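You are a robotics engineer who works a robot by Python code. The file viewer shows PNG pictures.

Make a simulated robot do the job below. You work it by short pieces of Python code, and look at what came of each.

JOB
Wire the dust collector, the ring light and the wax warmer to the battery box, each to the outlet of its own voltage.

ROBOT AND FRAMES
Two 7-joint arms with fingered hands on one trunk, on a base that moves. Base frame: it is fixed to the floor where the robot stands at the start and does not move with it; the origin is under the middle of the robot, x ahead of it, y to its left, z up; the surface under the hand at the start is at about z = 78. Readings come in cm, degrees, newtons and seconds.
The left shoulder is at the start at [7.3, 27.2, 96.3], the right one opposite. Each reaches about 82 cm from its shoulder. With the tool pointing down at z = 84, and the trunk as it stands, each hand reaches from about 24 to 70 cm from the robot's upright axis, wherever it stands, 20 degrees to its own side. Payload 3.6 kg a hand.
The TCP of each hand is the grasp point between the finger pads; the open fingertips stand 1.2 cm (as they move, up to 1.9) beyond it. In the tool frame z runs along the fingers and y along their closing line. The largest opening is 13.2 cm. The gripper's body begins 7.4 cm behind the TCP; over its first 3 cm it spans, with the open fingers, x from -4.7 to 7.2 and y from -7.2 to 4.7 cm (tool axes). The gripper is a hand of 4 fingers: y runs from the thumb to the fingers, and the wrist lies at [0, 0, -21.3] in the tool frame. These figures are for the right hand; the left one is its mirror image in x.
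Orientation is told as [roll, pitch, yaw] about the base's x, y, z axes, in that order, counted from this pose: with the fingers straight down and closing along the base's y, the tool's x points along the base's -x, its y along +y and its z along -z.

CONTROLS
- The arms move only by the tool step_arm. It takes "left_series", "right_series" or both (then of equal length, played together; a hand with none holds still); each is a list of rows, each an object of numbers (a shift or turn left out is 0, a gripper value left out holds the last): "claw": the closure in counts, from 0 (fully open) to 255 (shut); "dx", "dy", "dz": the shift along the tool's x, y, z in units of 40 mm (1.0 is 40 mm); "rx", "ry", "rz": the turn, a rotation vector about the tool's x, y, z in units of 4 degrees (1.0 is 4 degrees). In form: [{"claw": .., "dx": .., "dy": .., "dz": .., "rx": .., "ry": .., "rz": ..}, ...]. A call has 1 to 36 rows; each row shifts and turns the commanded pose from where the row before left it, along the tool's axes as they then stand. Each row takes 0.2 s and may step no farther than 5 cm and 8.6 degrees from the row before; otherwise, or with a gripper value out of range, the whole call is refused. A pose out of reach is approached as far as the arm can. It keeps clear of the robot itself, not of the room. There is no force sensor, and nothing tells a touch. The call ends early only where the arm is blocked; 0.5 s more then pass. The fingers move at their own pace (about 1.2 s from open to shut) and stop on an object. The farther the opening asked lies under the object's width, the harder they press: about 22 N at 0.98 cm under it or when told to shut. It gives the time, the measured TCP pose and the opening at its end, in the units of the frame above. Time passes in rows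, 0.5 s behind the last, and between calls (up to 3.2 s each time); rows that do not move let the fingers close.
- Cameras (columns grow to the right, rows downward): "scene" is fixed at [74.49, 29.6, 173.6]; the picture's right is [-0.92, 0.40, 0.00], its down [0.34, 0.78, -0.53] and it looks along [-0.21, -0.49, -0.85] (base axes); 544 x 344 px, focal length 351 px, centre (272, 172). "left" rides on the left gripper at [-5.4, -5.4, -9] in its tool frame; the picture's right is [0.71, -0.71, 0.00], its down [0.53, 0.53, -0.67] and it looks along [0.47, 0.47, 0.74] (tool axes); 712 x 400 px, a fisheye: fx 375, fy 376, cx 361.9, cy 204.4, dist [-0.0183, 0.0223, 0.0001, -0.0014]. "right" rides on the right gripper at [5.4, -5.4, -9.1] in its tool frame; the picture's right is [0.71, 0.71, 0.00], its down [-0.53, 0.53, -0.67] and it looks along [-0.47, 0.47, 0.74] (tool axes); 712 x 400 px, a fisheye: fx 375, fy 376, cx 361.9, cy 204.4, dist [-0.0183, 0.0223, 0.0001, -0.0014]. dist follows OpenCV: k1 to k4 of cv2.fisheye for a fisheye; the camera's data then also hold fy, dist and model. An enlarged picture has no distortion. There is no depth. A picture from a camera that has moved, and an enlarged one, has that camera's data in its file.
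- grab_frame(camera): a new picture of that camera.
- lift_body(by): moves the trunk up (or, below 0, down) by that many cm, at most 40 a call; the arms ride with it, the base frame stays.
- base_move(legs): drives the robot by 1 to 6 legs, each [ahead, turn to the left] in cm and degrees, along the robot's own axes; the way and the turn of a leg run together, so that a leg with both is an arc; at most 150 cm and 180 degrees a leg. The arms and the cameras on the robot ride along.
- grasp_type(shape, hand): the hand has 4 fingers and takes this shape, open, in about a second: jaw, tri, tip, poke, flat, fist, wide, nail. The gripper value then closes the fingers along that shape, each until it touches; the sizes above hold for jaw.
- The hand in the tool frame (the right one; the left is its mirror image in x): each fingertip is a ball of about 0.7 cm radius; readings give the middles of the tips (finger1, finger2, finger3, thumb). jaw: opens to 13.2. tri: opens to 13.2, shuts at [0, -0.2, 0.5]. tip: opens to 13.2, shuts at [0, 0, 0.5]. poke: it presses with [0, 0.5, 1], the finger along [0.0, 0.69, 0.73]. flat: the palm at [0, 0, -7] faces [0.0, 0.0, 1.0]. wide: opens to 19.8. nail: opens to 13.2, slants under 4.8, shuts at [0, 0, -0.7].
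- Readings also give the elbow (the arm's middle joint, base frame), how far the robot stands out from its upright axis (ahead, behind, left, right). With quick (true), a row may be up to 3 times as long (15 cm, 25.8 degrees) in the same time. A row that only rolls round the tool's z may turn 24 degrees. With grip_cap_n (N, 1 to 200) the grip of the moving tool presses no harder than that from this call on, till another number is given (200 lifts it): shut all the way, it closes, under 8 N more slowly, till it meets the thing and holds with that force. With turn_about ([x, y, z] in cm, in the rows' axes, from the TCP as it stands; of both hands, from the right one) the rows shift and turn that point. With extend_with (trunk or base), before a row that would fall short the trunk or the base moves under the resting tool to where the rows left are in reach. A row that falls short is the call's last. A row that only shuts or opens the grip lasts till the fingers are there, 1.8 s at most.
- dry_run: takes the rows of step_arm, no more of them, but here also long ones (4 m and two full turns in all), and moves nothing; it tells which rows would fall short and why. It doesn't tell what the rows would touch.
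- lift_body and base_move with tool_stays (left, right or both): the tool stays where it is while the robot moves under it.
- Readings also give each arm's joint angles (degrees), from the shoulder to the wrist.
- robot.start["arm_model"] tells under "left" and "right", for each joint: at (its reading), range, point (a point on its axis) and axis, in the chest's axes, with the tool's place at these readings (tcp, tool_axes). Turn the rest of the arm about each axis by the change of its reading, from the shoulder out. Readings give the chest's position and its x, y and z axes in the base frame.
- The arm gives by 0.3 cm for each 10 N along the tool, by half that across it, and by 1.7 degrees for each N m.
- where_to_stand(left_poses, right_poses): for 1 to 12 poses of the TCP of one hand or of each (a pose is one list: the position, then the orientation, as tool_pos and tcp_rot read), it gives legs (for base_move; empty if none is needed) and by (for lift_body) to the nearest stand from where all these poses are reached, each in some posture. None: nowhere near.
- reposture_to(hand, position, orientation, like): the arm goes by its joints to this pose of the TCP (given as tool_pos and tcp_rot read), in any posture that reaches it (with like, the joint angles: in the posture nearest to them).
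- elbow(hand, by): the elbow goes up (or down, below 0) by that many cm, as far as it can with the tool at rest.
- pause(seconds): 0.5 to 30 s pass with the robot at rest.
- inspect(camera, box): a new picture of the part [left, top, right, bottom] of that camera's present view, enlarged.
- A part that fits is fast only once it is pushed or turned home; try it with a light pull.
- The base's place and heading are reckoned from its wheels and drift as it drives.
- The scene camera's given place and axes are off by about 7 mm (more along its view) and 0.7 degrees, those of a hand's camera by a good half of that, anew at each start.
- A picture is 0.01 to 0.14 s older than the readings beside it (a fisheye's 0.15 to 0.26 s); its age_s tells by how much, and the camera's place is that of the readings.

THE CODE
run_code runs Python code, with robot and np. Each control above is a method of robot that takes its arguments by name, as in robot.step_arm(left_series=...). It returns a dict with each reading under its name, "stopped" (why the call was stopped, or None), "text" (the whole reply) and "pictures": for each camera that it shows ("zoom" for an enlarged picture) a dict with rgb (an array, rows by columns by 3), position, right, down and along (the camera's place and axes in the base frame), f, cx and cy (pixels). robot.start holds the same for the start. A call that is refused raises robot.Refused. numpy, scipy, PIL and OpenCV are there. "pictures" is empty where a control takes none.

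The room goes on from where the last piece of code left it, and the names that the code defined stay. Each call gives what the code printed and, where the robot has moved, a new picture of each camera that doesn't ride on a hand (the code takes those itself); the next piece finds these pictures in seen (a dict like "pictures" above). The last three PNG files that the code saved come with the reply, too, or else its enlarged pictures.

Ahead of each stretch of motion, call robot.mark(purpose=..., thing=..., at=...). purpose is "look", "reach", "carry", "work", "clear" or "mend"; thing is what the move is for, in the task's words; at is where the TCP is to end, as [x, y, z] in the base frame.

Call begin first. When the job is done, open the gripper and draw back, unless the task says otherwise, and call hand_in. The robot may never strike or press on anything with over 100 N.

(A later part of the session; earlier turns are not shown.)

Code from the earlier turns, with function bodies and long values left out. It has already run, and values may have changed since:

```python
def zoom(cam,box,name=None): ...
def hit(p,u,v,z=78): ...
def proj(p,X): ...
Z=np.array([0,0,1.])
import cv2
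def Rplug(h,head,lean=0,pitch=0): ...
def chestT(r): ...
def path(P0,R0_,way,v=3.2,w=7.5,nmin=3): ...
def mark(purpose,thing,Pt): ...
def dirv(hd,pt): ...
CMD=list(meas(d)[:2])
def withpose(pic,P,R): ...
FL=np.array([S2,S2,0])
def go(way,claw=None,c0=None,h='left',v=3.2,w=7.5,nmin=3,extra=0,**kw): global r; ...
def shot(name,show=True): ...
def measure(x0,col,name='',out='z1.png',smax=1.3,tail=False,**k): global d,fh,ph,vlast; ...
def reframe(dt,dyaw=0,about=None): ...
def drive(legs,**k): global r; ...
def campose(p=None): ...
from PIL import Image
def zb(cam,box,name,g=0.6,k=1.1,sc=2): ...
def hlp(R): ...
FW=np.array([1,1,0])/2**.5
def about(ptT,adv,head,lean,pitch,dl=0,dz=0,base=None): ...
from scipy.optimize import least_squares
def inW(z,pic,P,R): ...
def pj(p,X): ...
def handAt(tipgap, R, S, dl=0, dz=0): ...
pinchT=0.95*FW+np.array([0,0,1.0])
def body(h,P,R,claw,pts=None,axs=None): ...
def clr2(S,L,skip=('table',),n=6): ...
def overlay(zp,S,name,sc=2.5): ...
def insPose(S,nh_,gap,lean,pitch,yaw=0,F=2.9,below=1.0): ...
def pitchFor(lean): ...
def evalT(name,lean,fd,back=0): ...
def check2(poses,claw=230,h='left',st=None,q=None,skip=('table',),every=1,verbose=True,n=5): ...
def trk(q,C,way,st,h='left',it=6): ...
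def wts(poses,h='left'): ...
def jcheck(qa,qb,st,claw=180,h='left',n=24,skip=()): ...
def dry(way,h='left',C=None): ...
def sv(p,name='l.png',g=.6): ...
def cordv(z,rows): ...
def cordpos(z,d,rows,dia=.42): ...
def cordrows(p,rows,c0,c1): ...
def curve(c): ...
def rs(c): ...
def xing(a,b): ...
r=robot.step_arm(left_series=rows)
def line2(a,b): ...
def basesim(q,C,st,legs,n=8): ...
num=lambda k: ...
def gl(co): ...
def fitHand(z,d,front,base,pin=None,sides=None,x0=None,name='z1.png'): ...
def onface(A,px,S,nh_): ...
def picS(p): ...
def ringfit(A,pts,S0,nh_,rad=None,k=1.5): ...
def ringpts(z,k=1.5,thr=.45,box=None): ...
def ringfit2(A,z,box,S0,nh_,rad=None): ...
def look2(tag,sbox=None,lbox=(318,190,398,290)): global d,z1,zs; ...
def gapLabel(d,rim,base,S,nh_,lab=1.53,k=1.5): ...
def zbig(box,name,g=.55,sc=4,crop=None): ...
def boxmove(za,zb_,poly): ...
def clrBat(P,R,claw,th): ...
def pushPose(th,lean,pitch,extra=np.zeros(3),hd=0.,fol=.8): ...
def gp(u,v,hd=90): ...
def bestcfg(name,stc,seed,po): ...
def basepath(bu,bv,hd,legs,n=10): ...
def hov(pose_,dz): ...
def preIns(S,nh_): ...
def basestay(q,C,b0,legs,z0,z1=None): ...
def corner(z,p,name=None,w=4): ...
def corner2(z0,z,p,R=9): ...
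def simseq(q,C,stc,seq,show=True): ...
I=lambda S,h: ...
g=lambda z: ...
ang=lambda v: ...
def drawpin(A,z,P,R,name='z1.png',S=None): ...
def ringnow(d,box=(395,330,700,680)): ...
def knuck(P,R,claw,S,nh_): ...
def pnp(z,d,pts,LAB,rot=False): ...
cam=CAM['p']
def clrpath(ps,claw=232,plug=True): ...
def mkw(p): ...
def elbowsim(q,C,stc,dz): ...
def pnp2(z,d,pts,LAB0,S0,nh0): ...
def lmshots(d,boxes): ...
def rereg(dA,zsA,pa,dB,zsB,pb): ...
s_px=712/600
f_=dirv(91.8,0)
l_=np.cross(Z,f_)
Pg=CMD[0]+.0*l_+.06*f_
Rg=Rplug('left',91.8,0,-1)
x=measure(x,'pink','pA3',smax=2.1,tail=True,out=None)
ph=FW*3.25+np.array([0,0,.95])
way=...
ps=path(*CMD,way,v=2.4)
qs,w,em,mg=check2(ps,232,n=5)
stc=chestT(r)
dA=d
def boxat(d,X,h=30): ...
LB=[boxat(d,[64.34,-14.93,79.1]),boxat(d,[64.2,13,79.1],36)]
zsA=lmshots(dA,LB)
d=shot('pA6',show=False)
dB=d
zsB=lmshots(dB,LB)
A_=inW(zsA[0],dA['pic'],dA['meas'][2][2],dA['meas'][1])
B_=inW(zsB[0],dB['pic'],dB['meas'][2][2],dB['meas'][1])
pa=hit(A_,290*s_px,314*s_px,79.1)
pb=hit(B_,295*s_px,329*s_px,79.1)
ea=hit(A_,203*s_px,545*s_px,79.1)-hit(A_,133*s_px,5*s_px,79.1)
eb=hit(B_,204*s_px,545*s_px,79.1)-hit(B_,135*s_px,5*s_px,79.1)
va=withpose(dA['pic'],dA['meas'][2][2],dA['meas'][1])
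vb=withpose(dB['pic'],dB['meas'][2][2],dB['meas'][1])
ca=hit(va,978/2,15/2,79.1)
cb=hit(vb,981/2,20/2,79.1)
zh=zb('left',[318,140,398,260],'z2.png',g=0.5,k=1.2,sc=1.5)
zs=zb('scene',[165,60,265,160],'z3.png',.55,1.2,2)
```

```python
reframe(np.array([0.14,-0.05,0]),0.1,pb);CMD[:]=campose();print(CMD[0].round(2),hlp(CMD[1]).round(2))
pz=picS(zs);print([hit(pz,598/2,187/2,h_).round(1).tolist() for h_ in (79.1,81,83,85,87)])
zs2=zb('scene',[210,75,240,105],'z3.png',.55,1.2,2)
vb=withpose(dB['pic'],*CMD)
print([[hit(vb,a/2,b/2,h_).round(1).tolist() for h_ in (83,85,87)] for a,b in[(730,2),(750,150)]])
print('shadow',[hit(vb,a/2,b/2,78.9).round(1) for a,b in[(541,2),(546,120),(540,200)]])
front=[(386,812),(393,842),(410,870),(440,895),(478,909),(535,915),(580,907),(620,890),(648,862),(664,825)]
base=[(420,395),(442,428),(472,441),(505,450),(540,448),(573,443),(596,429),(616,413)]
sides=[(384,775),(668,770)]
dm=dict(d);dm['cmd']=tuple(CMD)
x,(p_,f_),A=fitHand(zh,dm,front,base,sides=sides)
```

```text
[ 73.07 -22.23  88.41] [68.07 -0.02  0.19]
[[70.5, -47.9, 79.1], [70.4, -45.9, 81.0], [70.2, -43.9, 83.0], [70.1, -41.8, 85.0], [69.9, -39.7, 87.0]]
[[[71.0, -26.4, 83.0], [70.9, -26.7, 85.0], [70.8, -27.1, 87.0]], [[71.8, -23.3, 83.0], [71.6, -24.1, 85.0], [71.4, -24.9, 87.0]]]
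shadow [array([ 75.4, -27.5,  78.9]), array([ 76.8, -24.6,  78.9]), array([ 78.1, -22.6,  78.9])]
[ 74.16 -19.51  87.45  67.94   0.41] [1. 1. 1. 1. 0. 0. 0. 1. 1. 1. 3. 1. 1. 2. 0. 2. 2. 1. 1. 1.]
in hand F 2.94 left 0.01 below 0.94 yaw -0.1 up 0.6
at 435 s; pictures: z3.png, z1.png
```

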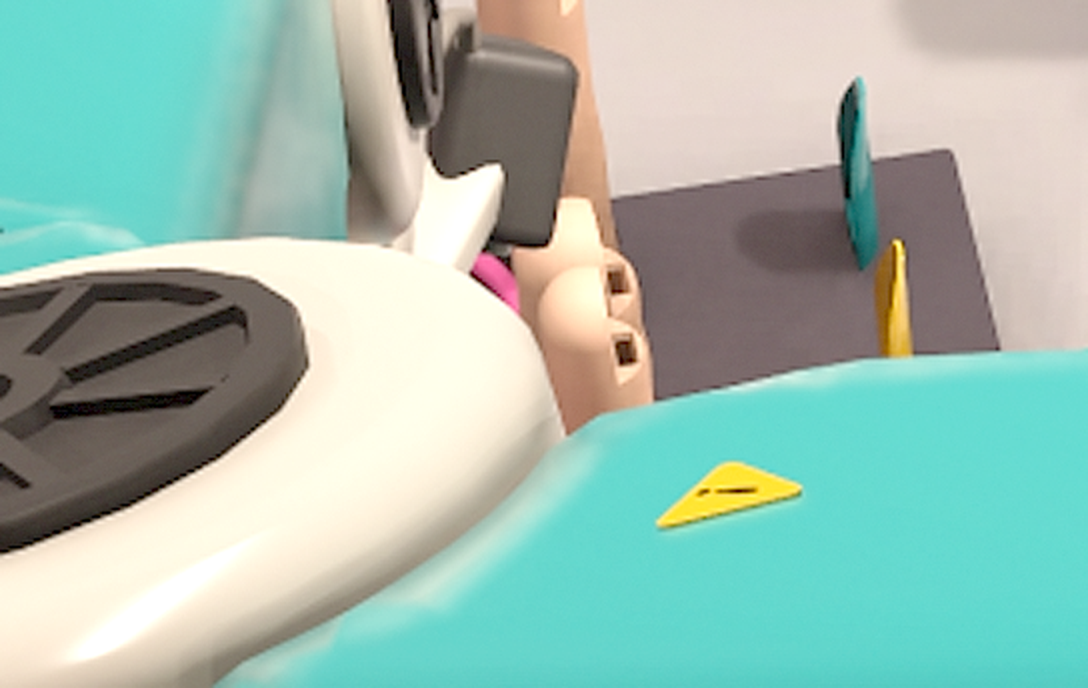

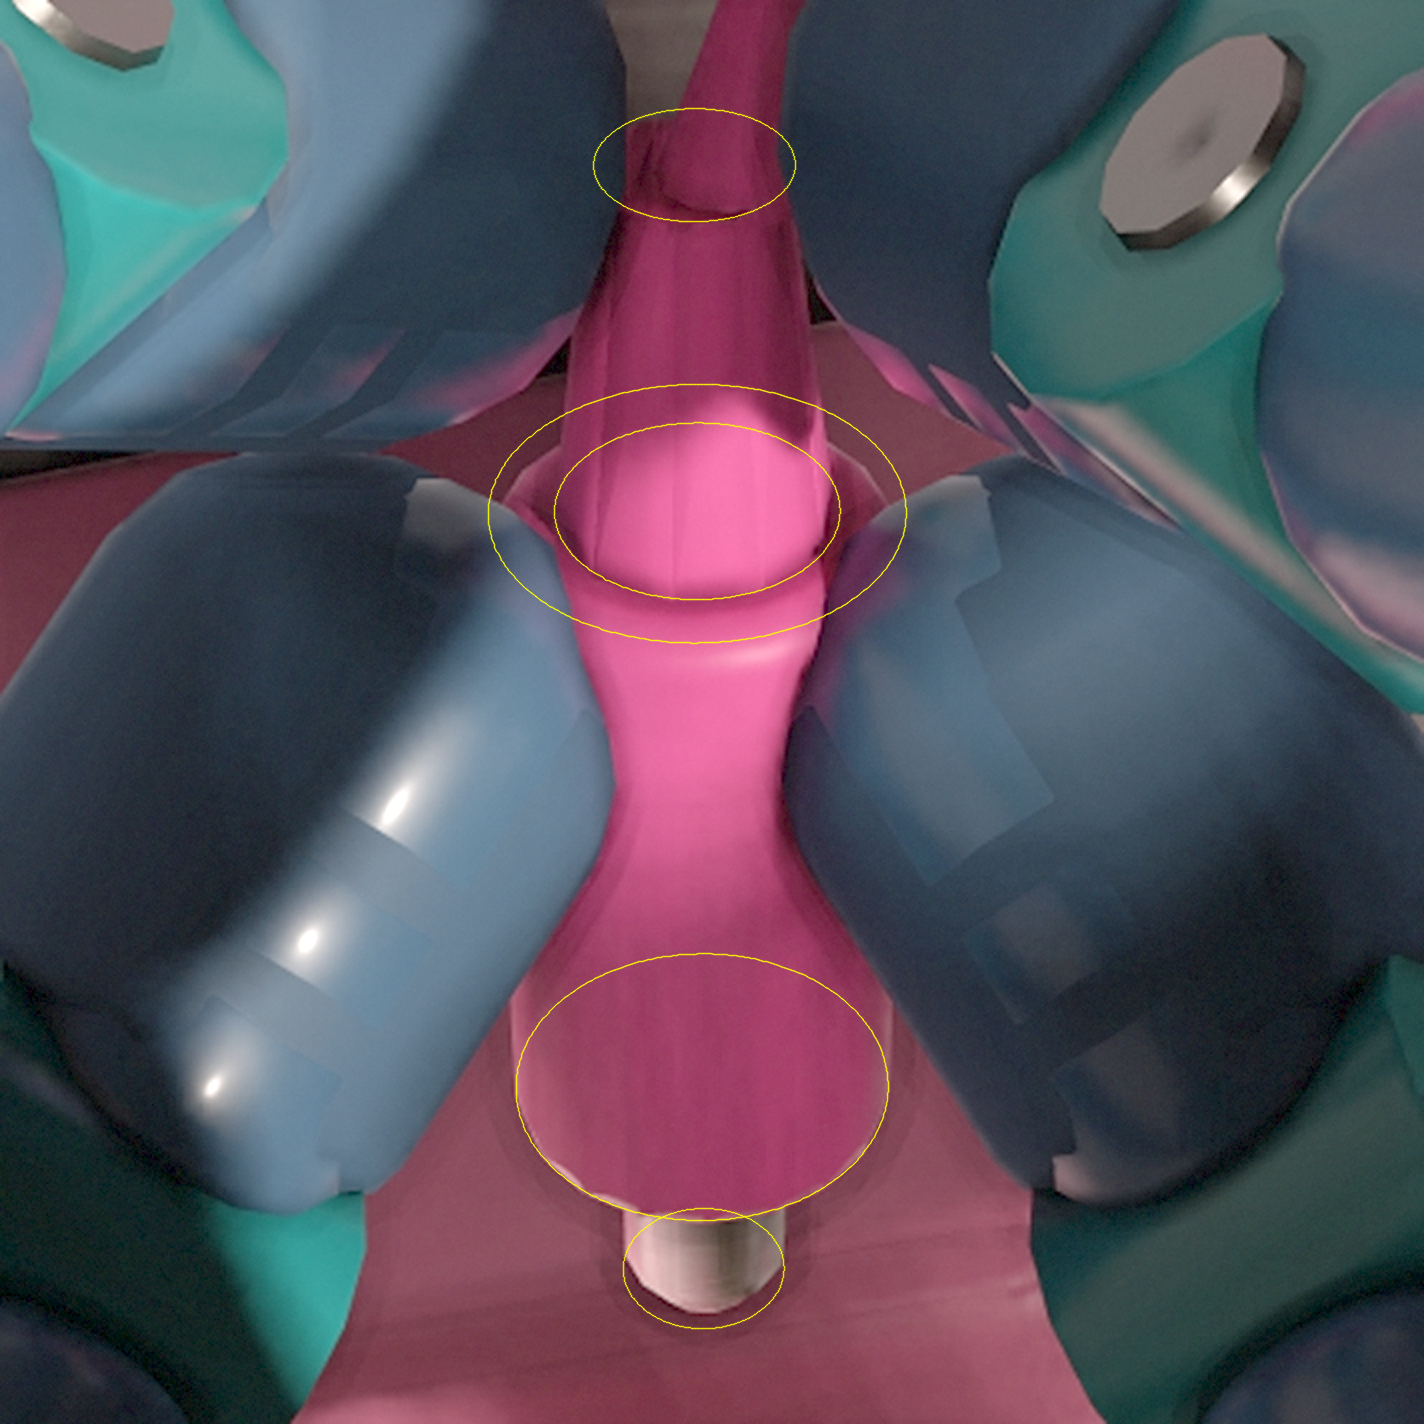

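```python
ph=cam+(p_-cam)*1.02;fh=f_.copy()
S=np.array([75.0,17.83,82.25]);nh=2.8
Ri=Rplug('left',2.8,0,-3);Ppre=handAt(1.3,Ri,S,0,.15);print(Ppre)
way=[(np.array([71.3,-13,88.5]),Rplug('left',62,0,0)),(np.array([71.1,-3,88.2]),Rplug('left',48,0,0)),(np.array([71.1,7,87.8]),Rplug('left',27,0,0)),(np.array([70.0,15.3,86.8]),Rplug('left',10,0,0)),(Ppre+[-.05,0,1.4],Rplug('left',3,0,-2)),(Ppre,Ri)]
ps=path(*CMD,way,v=2.2,w=6)
qs,w,em,mg=check2(ps,232,n=8);print(clrpath(path(*CMD,way,v=.8,w=2)),qs[:,5].max(),qs[:,6].max())
def capsd(ps,claw,a,b,rad):
    a=np.array(a,float);b=np.array(b,float);o=9
    for P,R in ps:
        S_,L_=body('left',P,R,claw);t=np.clip((S_[:,:3]-a)@(b-a)/((b-a)@(b-a)),0,1);o=min(o,(np.linalg.norm(S_[:,:3]-a-t[:,None]*(b-a),axis=1)-S_[:,3]-rad).min())
    return round(float(o),2)
print('b1 plug',capsd(ps,232,[75.2,13.73,82.25],[71.7,13.55,82.25],.6),capsd([(np.array([70.6,17.6,82.65]),Rplug('left',2.8,0,-6))],212,[75.2,13.73,82.25],[71.7,13.55,82.25],.6))
```

```text
[69.62 17.56 83.32]
rows 22 ikerr 0.01 margin 25 q [-38.  91. -48. 111.  16. -20. 112.] j4 min/max 72.0 115.0 elbow [ 73.  21. 133.] [(1.55, ('pot', 'knuck'), 5), (1.62, ('pot', 'fing'), 4), (1.84, ('bat', 'knuck'), 21), (1.86, ('strutL', 'cam'), 17), (2.06, ('wax', 'fing'), 3), (2.1, ('bat', 'fing'), 21), (2.58, ('poster', 'cam'), 18), (2.83, ('poster', 'wrist'), 21)]
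(0.72, 'bat', 'plug', 43) -14.843343548456838 118.39724366089071
b1 plug 1.76 1.14
at 435 s; pictures: none, as the robot has not moved
```

```python
way=[(np.array([71.2,-13,88.5]),Rplug('left',62,0,0)),(np.array([71.0,-3,88.3]),Rplug('left',48,0,0)),(np.array([70.8,7,88.1]),Rplug('left',28,0,0)),(np.array([69.7,15.3,87.0]),Rplug('left',12,0,0)),(Ppre+[-.1,0,1.4],Rplug('left',3,0,-2)),(Ppre,Ri)]
ps=path(*CMD,way,v=2.2,w=6)
qs,w,em,mg=check2(ps,232,n=8);c=clrpath(path(*CMD,way,v=.8,w=2));print(c)
assert w[0][0]>1.3 and em<.3 and c[0]>.9
go(way,v=2.2,w=6)
print('reach' in r['text'])
look2('b2pre',[170,70,300,270]);sv(d['pic'],'a.png')
```

```text
rows 22 ikerr 0.01 margin 26 q [-37.  91. -50. 111.  15. -20. 113.] j4 min/max 72.0 116.0 elbow [ 73.  21. 133.] [(1.6, ('strutL', 'cam'), 17), (1.61, ('pot', 'knuck'), 5), (1.69, ('pot', 'fing'), 4), (1.84, ('bat', 'knuck'), 21), (2.09, ('wax', 'fing'), 3), (2.1, ('bat', 'fing'), 21), (2.3, ('poster', 'cam'), 18), (2.87, ('poster', 'wrist'), 21)]
(1.15, 'bat', 'plug', 55)
t 440.0 stopped None P [69.57 17.58 83.25] head 2.8 nose-up 3.0 up [-0.05  0.    1.  ] w 1.27 q [-37.4, 91.2, -48.7, 111.1, 14.6, -20.3, 113.3] elbow [ 73.3  21.3 132.9]
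  cmd [69.62 17.56 83.32] read-cmd [[-0.05, 0.02, -0.07], [-0.06, 0.05, 0.04]] rot [-0.3  -0.02 -0.07]
False
  cam-cmd [-0.08 -0.14  0.01]
[[-1.29, 0.01, 0.51], [0.03, 1.26, 0.41], [1.32, 0.01, 0.52], [0.03, -1.32, 0.44]]
at 440 s; pictures: scene, z1.png, z3.png, a.png
```

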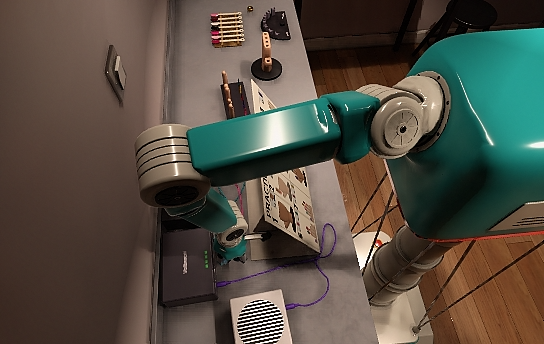

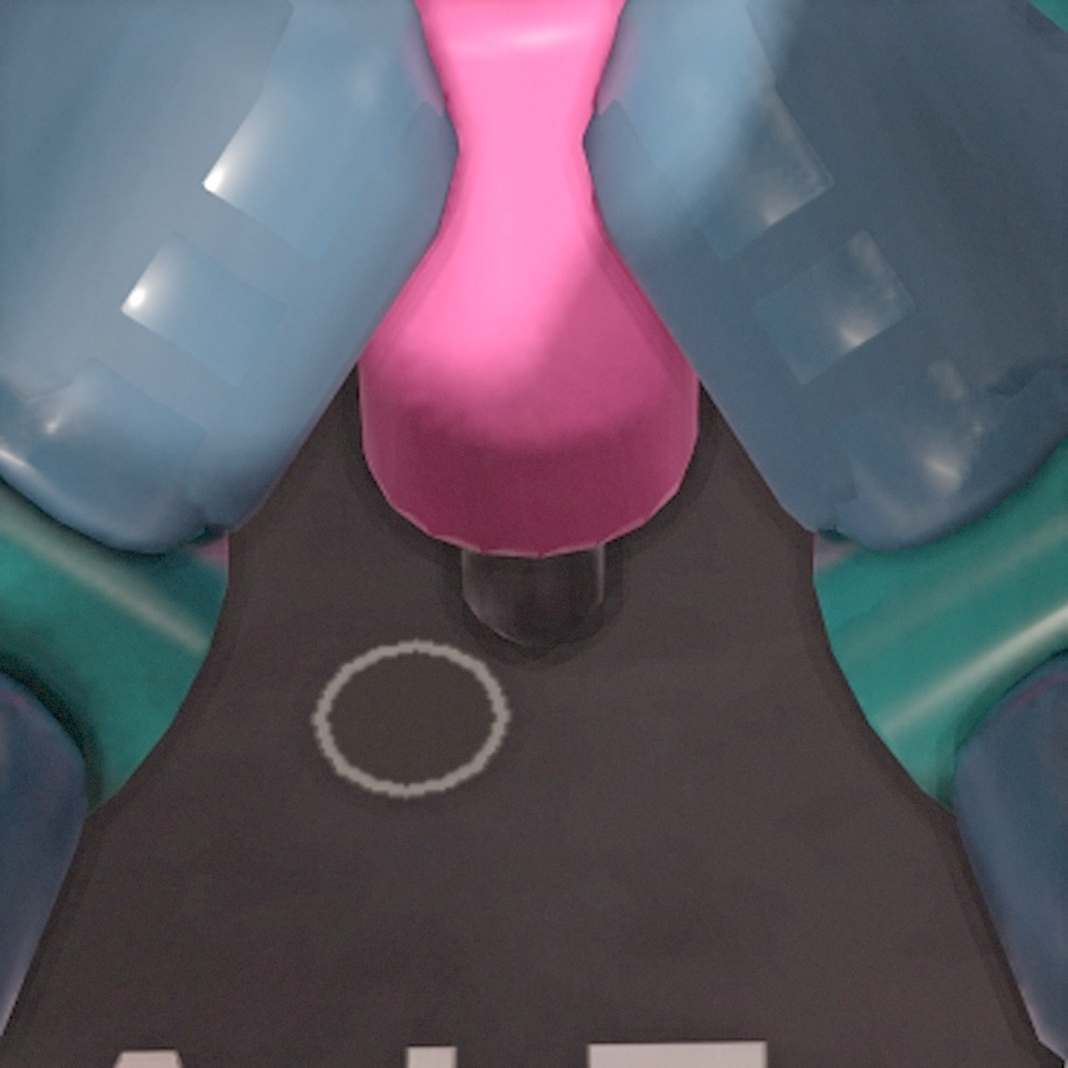

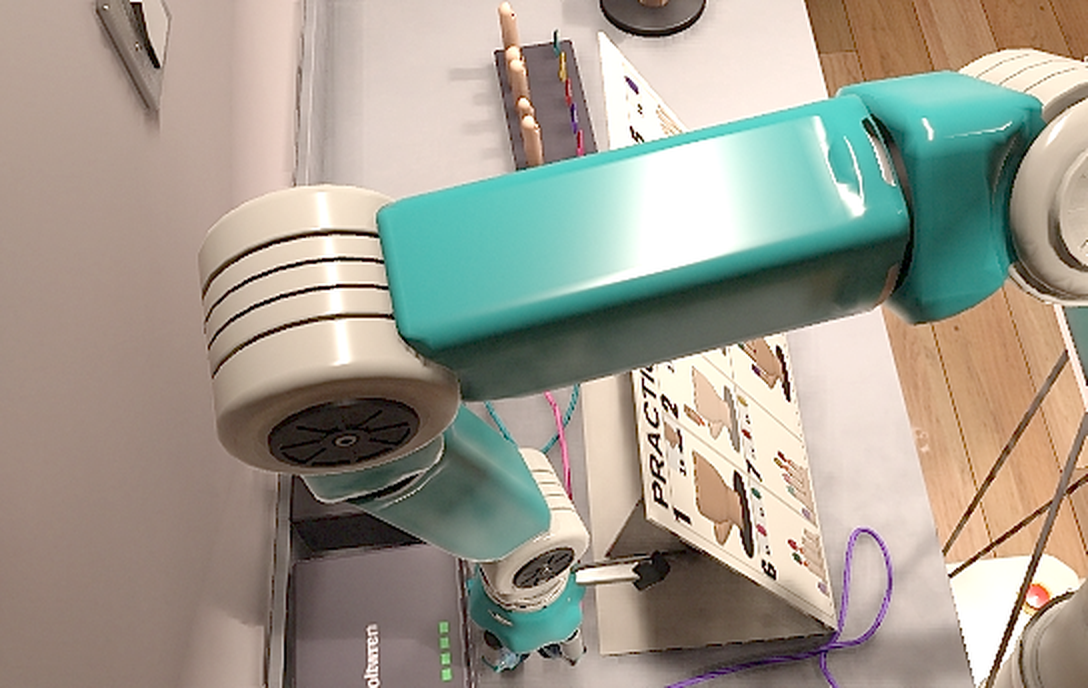

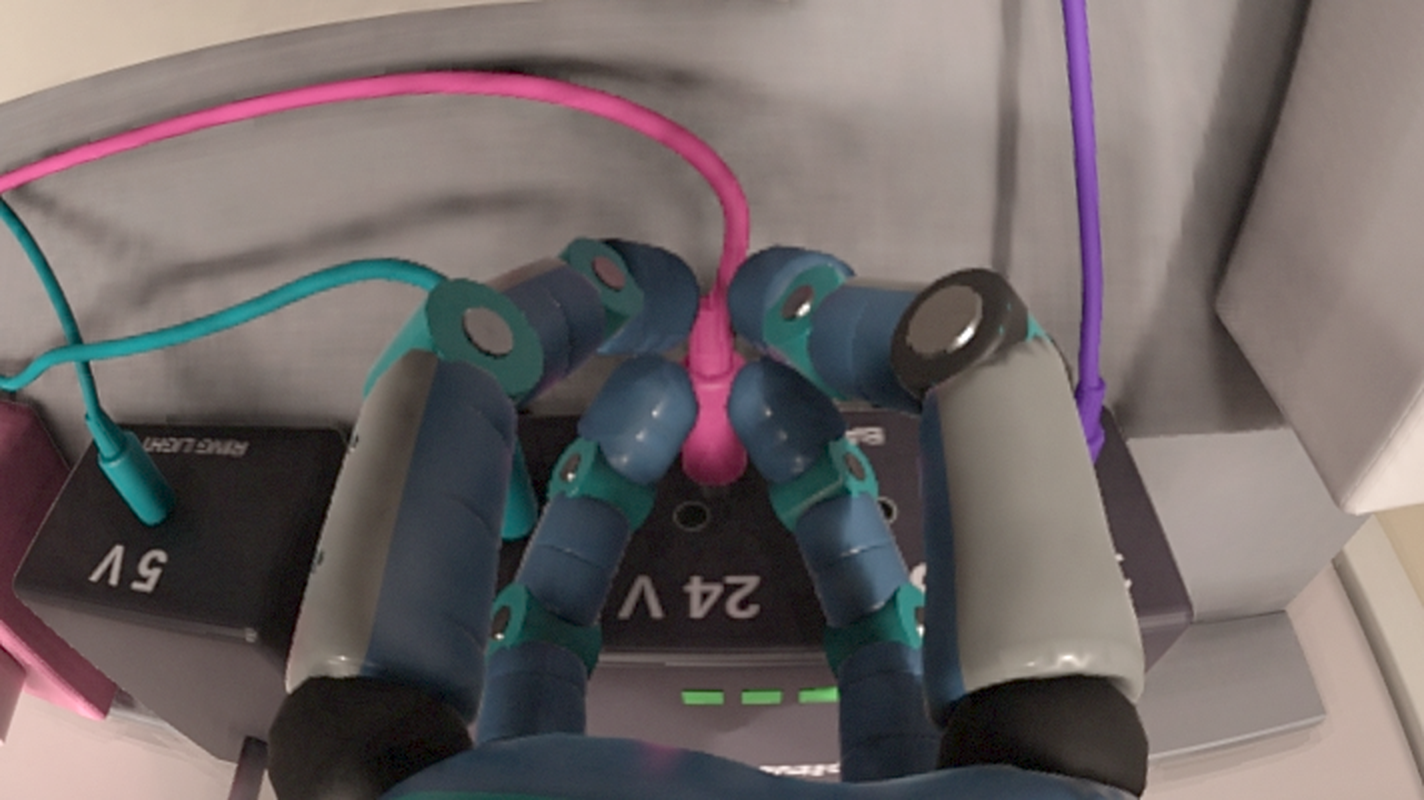

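```python
zbat0=zoom('scene',[160,225,225,310])
o=ringfit2(d['A'],d['z'],(300,625,525,810),S,nh,rad=.358);print(o);S=o[0].copy()
zh=zb('left',[318,140,398,260],'z2.png',g=0.8,k=1.1,sc=1.5)
zl=zb('left',[295,240,395,340],'z1.png',.5,1.2,1.5)
```

```text
(array([74.7 , 17.34, 82.23]), 0.358, 0.016, 1259)
at 440 s; pictures: z2.png, z1.png
```

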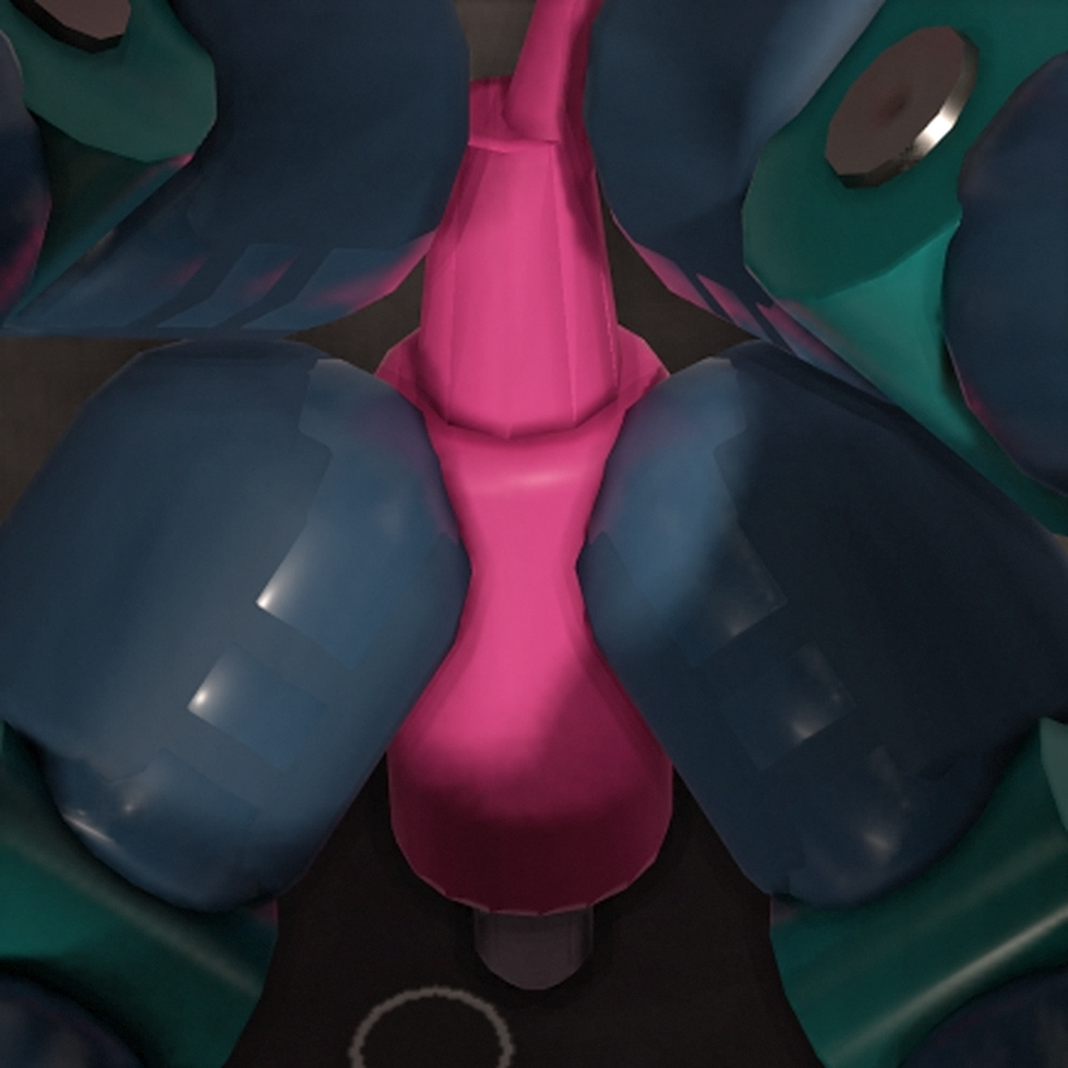

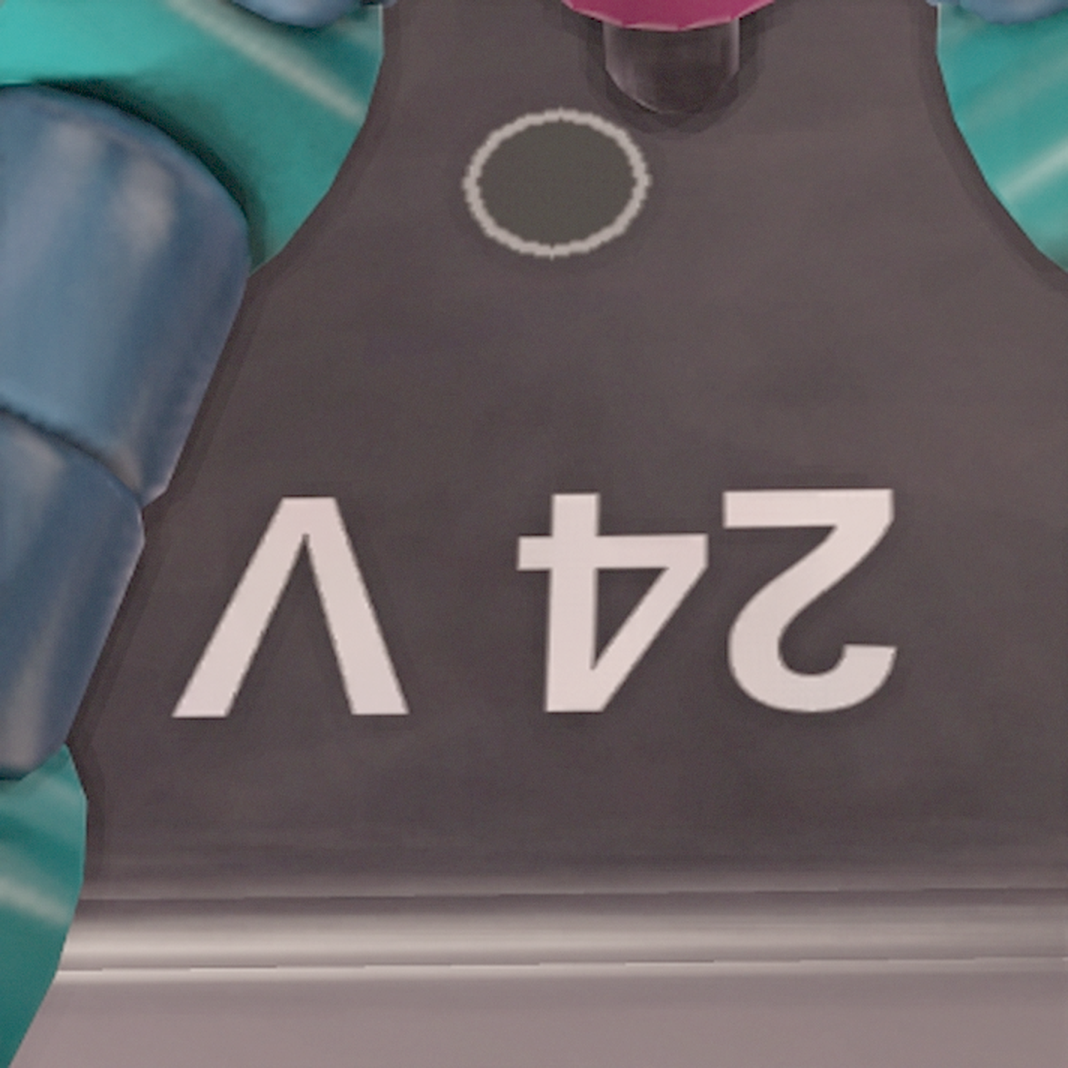

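```python
front=[(389,800),(396,838),(413,868),(443,894),(485,910),(540,915),(586,908),(626,890),(655,859),(670,820)]
base=[(420,385),(445,420),(476,431),(509,438),(543,434),(577,429),(600,413),(618,395)]
sides=[(388,770),(672,780)]
x,(p_,f_),A=fitHand(zh,d,front,base,sides=sides)
AL=inW(zl,d['pic'],*d['cmd'])
a=hit(AL,80/1.5,899/1.5,85.2);b=hit(AL,1060/1.5,887/1.5,85.2);print('edge heading',ang(b-a)-90)
a=hit(AL,283/1.5,498/1.5,83.8);b=hit(AL,893/1.5,490/1.5,83.8);print('label heading',ang(b-a)-90)
nh=round(ang(b-a)-90,1)
labpx=[(171,718),(410,714),(283,498),(335,497),(552,494),(598,493),(723,492),(893,490),(545,712)]
LAB=np.array([onface(AL,(a/1.5,b/1.5),S,nh) for a,b in labpx]);print((LAB-S).round(2));S0_,nh0_=S.copy(),nh
```

```text
[72.57 17.74 82.57  3.3   5.19] [ 5.  2.  2.  0.  0.  1.  2.  2.  1.  1.  4.  1.  0.  2.  1.  2.  2.  3.
 -0.  1.]
in hand F 2.91 left 0.03 below 0.90 yaw 0.5 up 2.2
edge heading 3.3086483085492375
label heading 3.40679731503387
[[ 0.08 -1.41  2.49]
 [ 0.03 -0.5   2.49]
 [ 0.06 -1.06  1.54]
 [ 0.05 -0.85  1.54]
 [-0.    0.01  1.54]
 [-0.01  0.2   1.53]
 [-0.04  0.69  1.54]
 [-0.08  1.37  1.54]
 [-0.    0.01  2.49]]
at 440 s; pictures: z1.png
```

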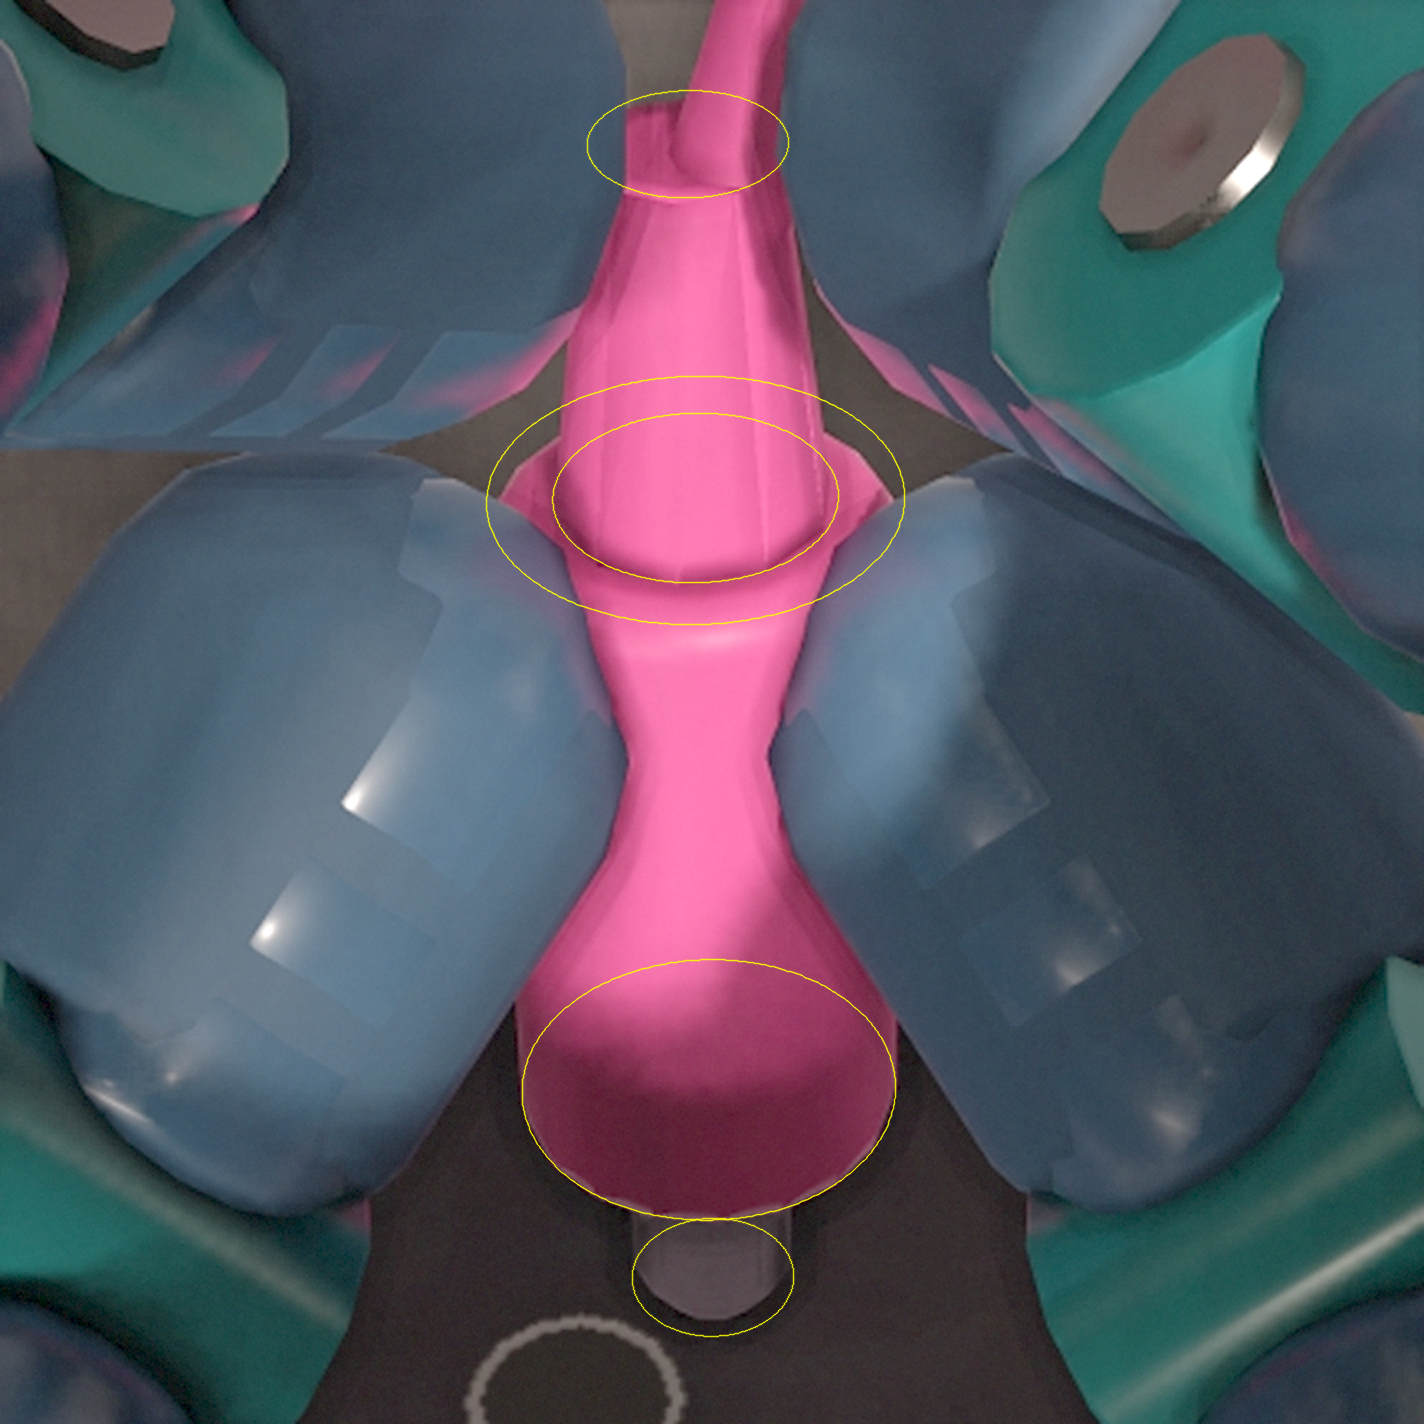

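```python
ph=cam+(p_-cam)*1.024;fh=f_.copy();print(ph@FW,ph[2])
Ri=Rplug('left',2.9,0,-0.5)
Pq=handAt(.5,Ri,S,0,.05);print(Pq,knuck(Pq,Ri,232,S,nh),knuck(handAt(-.45,Ri,S,0,.05),Ri,232,S,nh))
go([(Pq,Ri)],v=.5,w=2)
look2('b2_2');drawpin(d['A'],d['z'],*CMD,S=S)
print(ringfit2(d['A'],d['z'],(420,590,700,820),S,nh))
```

```text
3.1526128157562727 1.134501306239132
[70.17 17.08 83.35] (1.06, [73.61, 19.86, 86.14], np.str_('knuck')) (0.36, [74.33, 19.67, 85.89], np.str_('knuck'))
t 441.0 stopped None P [70.11 17.   83.15] head 2.8 nose-up 0.4 up [-0.01  0.01  1.  ] w 1.19 q [-33.6, 92.7, -52.5, 108.7, 19.8, -14.9, 109.9] elbow [ 73.3  20.3 133.2]
  cmd [70.17 17.08 83.35] read-cmd [[-0.05, -0.07, -0.2], [0.02, -0.07, 0.01]] rot [-0.32  0.07 -0.1 ]
  cam-cmd [-0.13 -0.02 -0.23]
[[-1.29, 0.01, 0.51], [0.03, 1.26, 0.41], [1.14, -0.05, 0.48], [0.03, -1.32, 0.44]]
axis meets face at [ 0.   -0.    0.07] tip [-0.5  -0.03  0.05]
(array([74.71, 17.22, 82.11]), np.float64(0.3574310630054599), 0.04, 570)
at 441 s; pictures: scene, z1.png
```

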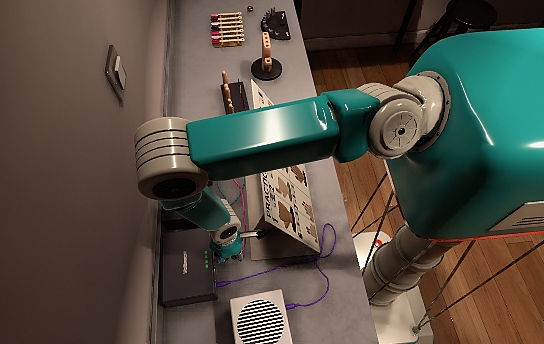

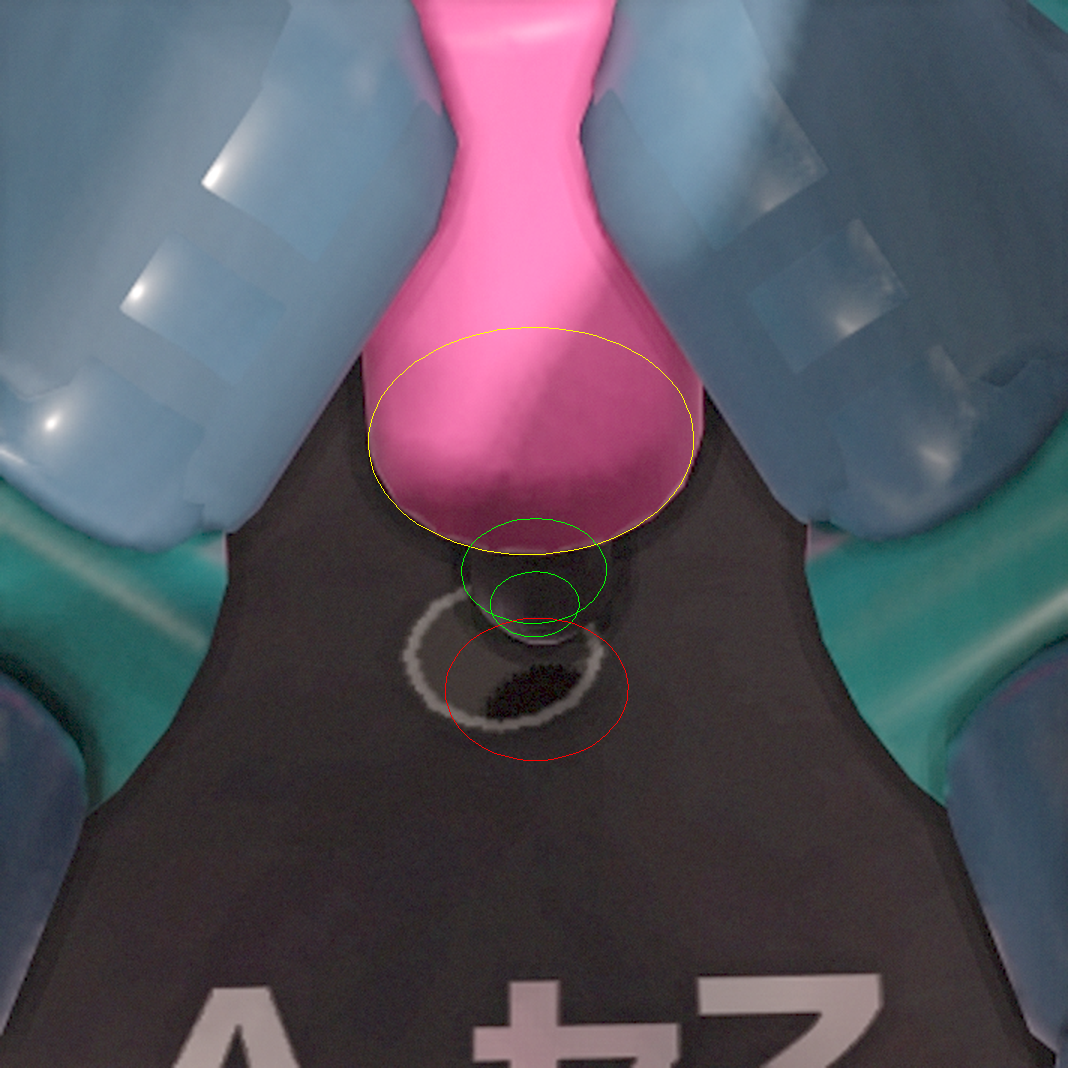

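```python
zl2=zb('left',[295,240,395,340],'z2.png',.5,1.2,1.5)
def subpix(z,pts,w=5):
    g_=cv2.cvtColor(z['rgb'],cv2.COLOR_RGB2GRAY).astype(np.float32);g_=(g_/255)**.5*255
    c=cv2.cornerSubPix(g_.astype(np.float32),(np.array(pts,np.float32)/1.5-.5).reshape(-1,1,2),(w,w),(-1,-1),(3,40,.01))[:,0]
    return (c+.5)*1.5
def labtrack(z,d,LAB,S0,guess=np.zeros(3),pose=None,show=True):
    """shift of the label (socket) in the frame of the commanded pose, by corner tracking"""
    A=inW(z,d['pic'],*(pose or d['cmd']));t=np.array(guess,float)
    for it in range(3):
        Q=subpix(z,pj(A,LAB+t)*1.5,w=(9,5,4)[it])
        s=least_squares(lambda t_:(pj(A,LAB+t_)*1.5-Q).ravel(),t,loss='soft_l1',f_scale=1.5);t=s.x
    if show: print('socket',(S0+t).round(2),'res',s.fun.round(1))
    return S0+t
Q0=subpix(zl,labpx,4);print((Q0-np.array(labpx)).round(1).tolist())
LAB=np.array([onface(AL,(a/1.5,b/1.5),S0_,nh0_) for a,b in Q0])
Sx=labtrack(zl2,d,LAB,S0_,[0,-.12,-.12])
```

```text
[[1.6, -1.4], [-2.2, -0.5], [0.5, 0.3], [-1.0, 1.0], [1.7, 0.7], [-0.3, 0.7], [1.3, 0.2], [-1.7, -0.5], [1.9, -0.5]]
socket [74.61 17.22 82.21] res [-1.6 -3.5 -0.3 -0.9  0.5 -1.3  1.2 -0.8  0.4  1.3 -0.6  0.7 -0.1  2.1
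  2.2  3.4 -1.1 -0.2]
at 441 s; pictures: z2.png
```

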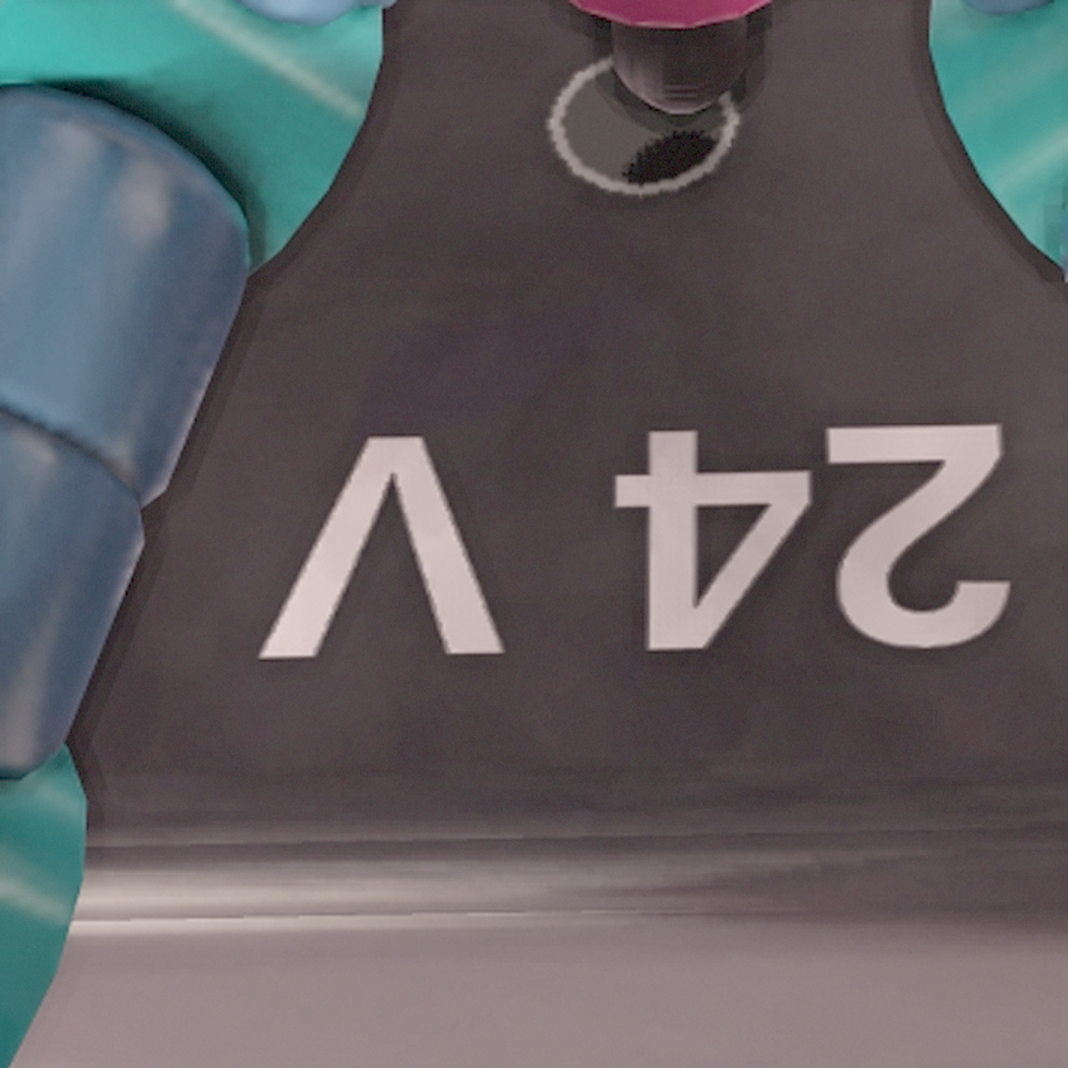

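```python
S=Sx.copy();Ri2=Rplug('left',2.9,0,-1)
mark('work','pink plug into the 24 V outlet',handAt(-.885,Ri2,S))
go([(handAt(.25,Ri2,S,-.03,.02),Ri2),(handAt(-.4,Ri2,S,-.03,.05),Ri2)],v=.3)
look2('b2_3');drawpin(d['A'],d['z'],*CMD,S=S)
zl2=zoom('left',[295,240,395,340]);Pm,Rm,_=d['meas']
Sn=labtrack(zl2,d,LAB,S0_,S-S0_+(CMD[0]-Pm),show=True);print(knuck(*CMD,232,Sn,nh))
```

```text
t 442.2 stopped None P [70.82 16.98 83.15] head 2.9 nose-up 0.8 up [-0.01 -0.    1.  ] w 1.2 q [-32.0, 93.0, -54.1, 108.0, 21.7, -14.6, 108.7] elbow [ 73.7  20.  133.2]
  cmd [70.96 16.98 83.29] read-cmd [[-0.15, -0.0, -0.14], [-0.33, 0.01, 0.03]] rot [0.08 0.28 0.06]
  cam-cmd [-0.26 -0.09 -0.01]
[[-1.29, 0.01, 0.51], [0.03, 1.26, 0.41], [1.14, -0.05, 0.48], [0.03, -1.32, 0.44]]
axis meets face at [ 0.   -0.03  0.03] tip [ 0.4  -0.01  0.05]
socket [74.83 17.25 82.26] res [ 0.2  0.6 -0.5 -3.6 -4.4  6.   0.2  0.5  5.5 -1.6  0.3  0.5  0.3  0.5
  0.3  0.5 -0.8 -2.6]
(0.57, [74.16, 19.52, 85.86], np.str_('knuck'))
at 442 s; pictures: scene, z1.png
```

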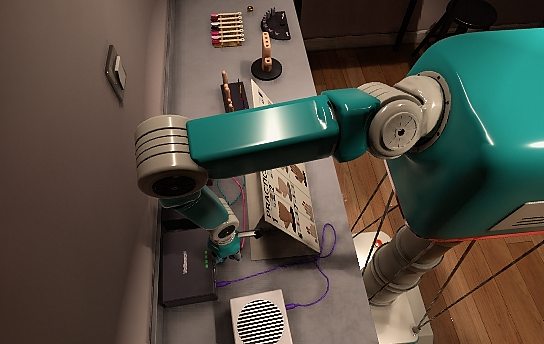

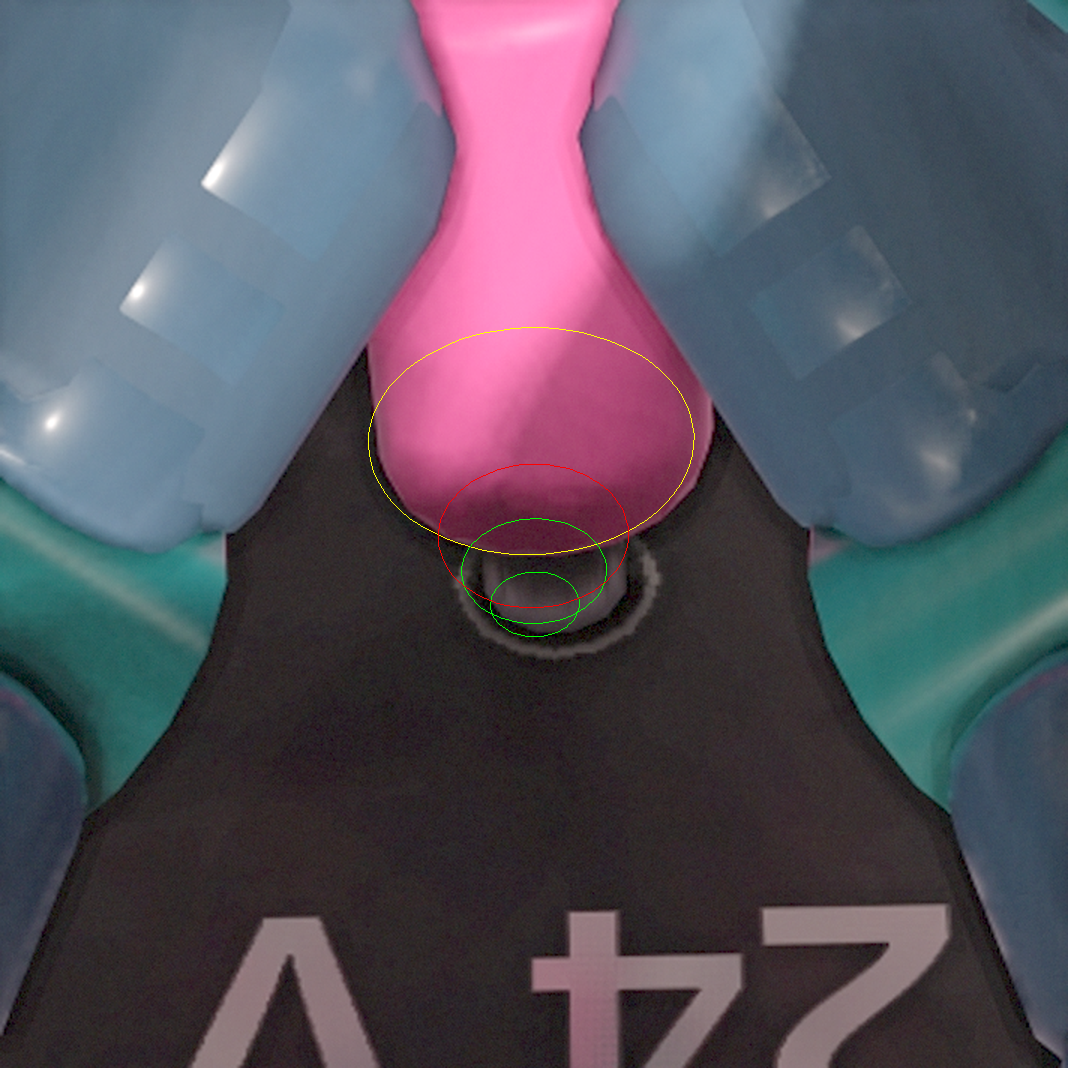

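```python
go([about(pinchT,.55,3.2,0,-2,dl=.08,dz=.04)],v=.25)
def status(tag,guess=None,sbox=None):
    global Pm,Rm,Sn,zl2
    look2(tag,sbox);zl2=zoom('left',[295,240,395,340]);Pm,Rm,_=d['meas']
    g0=(Sn-S0_) if guess is None else guess
    Sn=labtrack(zl2,d,LAB,S0_,g0,pose=(Pm,Rm));print('hand',Pm.round(2),'knuckles',knuck(Pm,Rm,232,Sn,nh)[0],'chest',r['chest position'])
status('b2_4',np.array([-.1,-.12,0]))
```

```text
t 443.4 stopped None P [70.97 16.93 83.18] head 3.0 nose-up 1.3 up [-0.02  0.    1.  ] w 1.23 q [-33.4, 92.7, -52.5, 107.7, 20.3, -14.8, 109.7] elbow [ 73.6  20.3 133.1]
  cmd [71.49 17.08 83.31] read-cmd [[-0.52, -0.16, -0.13], [-0.61, -0.15, 0.04]] rot [-0.36  0.7  -0.15]
  cam-cmd [-0.54 -0.12 -0.16]
[[-1.29, 0.01, 0.51], [0.03, 1.26, 0.41], [1.32, 0.02, 0.54], [0.03, -1.32, 0.44]]
socket [74.64 17.19 82.16] res [-1.3 -2.1  0.3 -0.4  0.  -1.6  2.2 -0.5 -0.2  0.6  0.7  0.3 -1.6  1.2
  1.7  1.7 -1.2  0.4]
hand [70.93 16.94 83.23] knuckles 0.42 chest [18.67, 12.72, 132.12]
at 443 s; pictures: scene, z1.png
```

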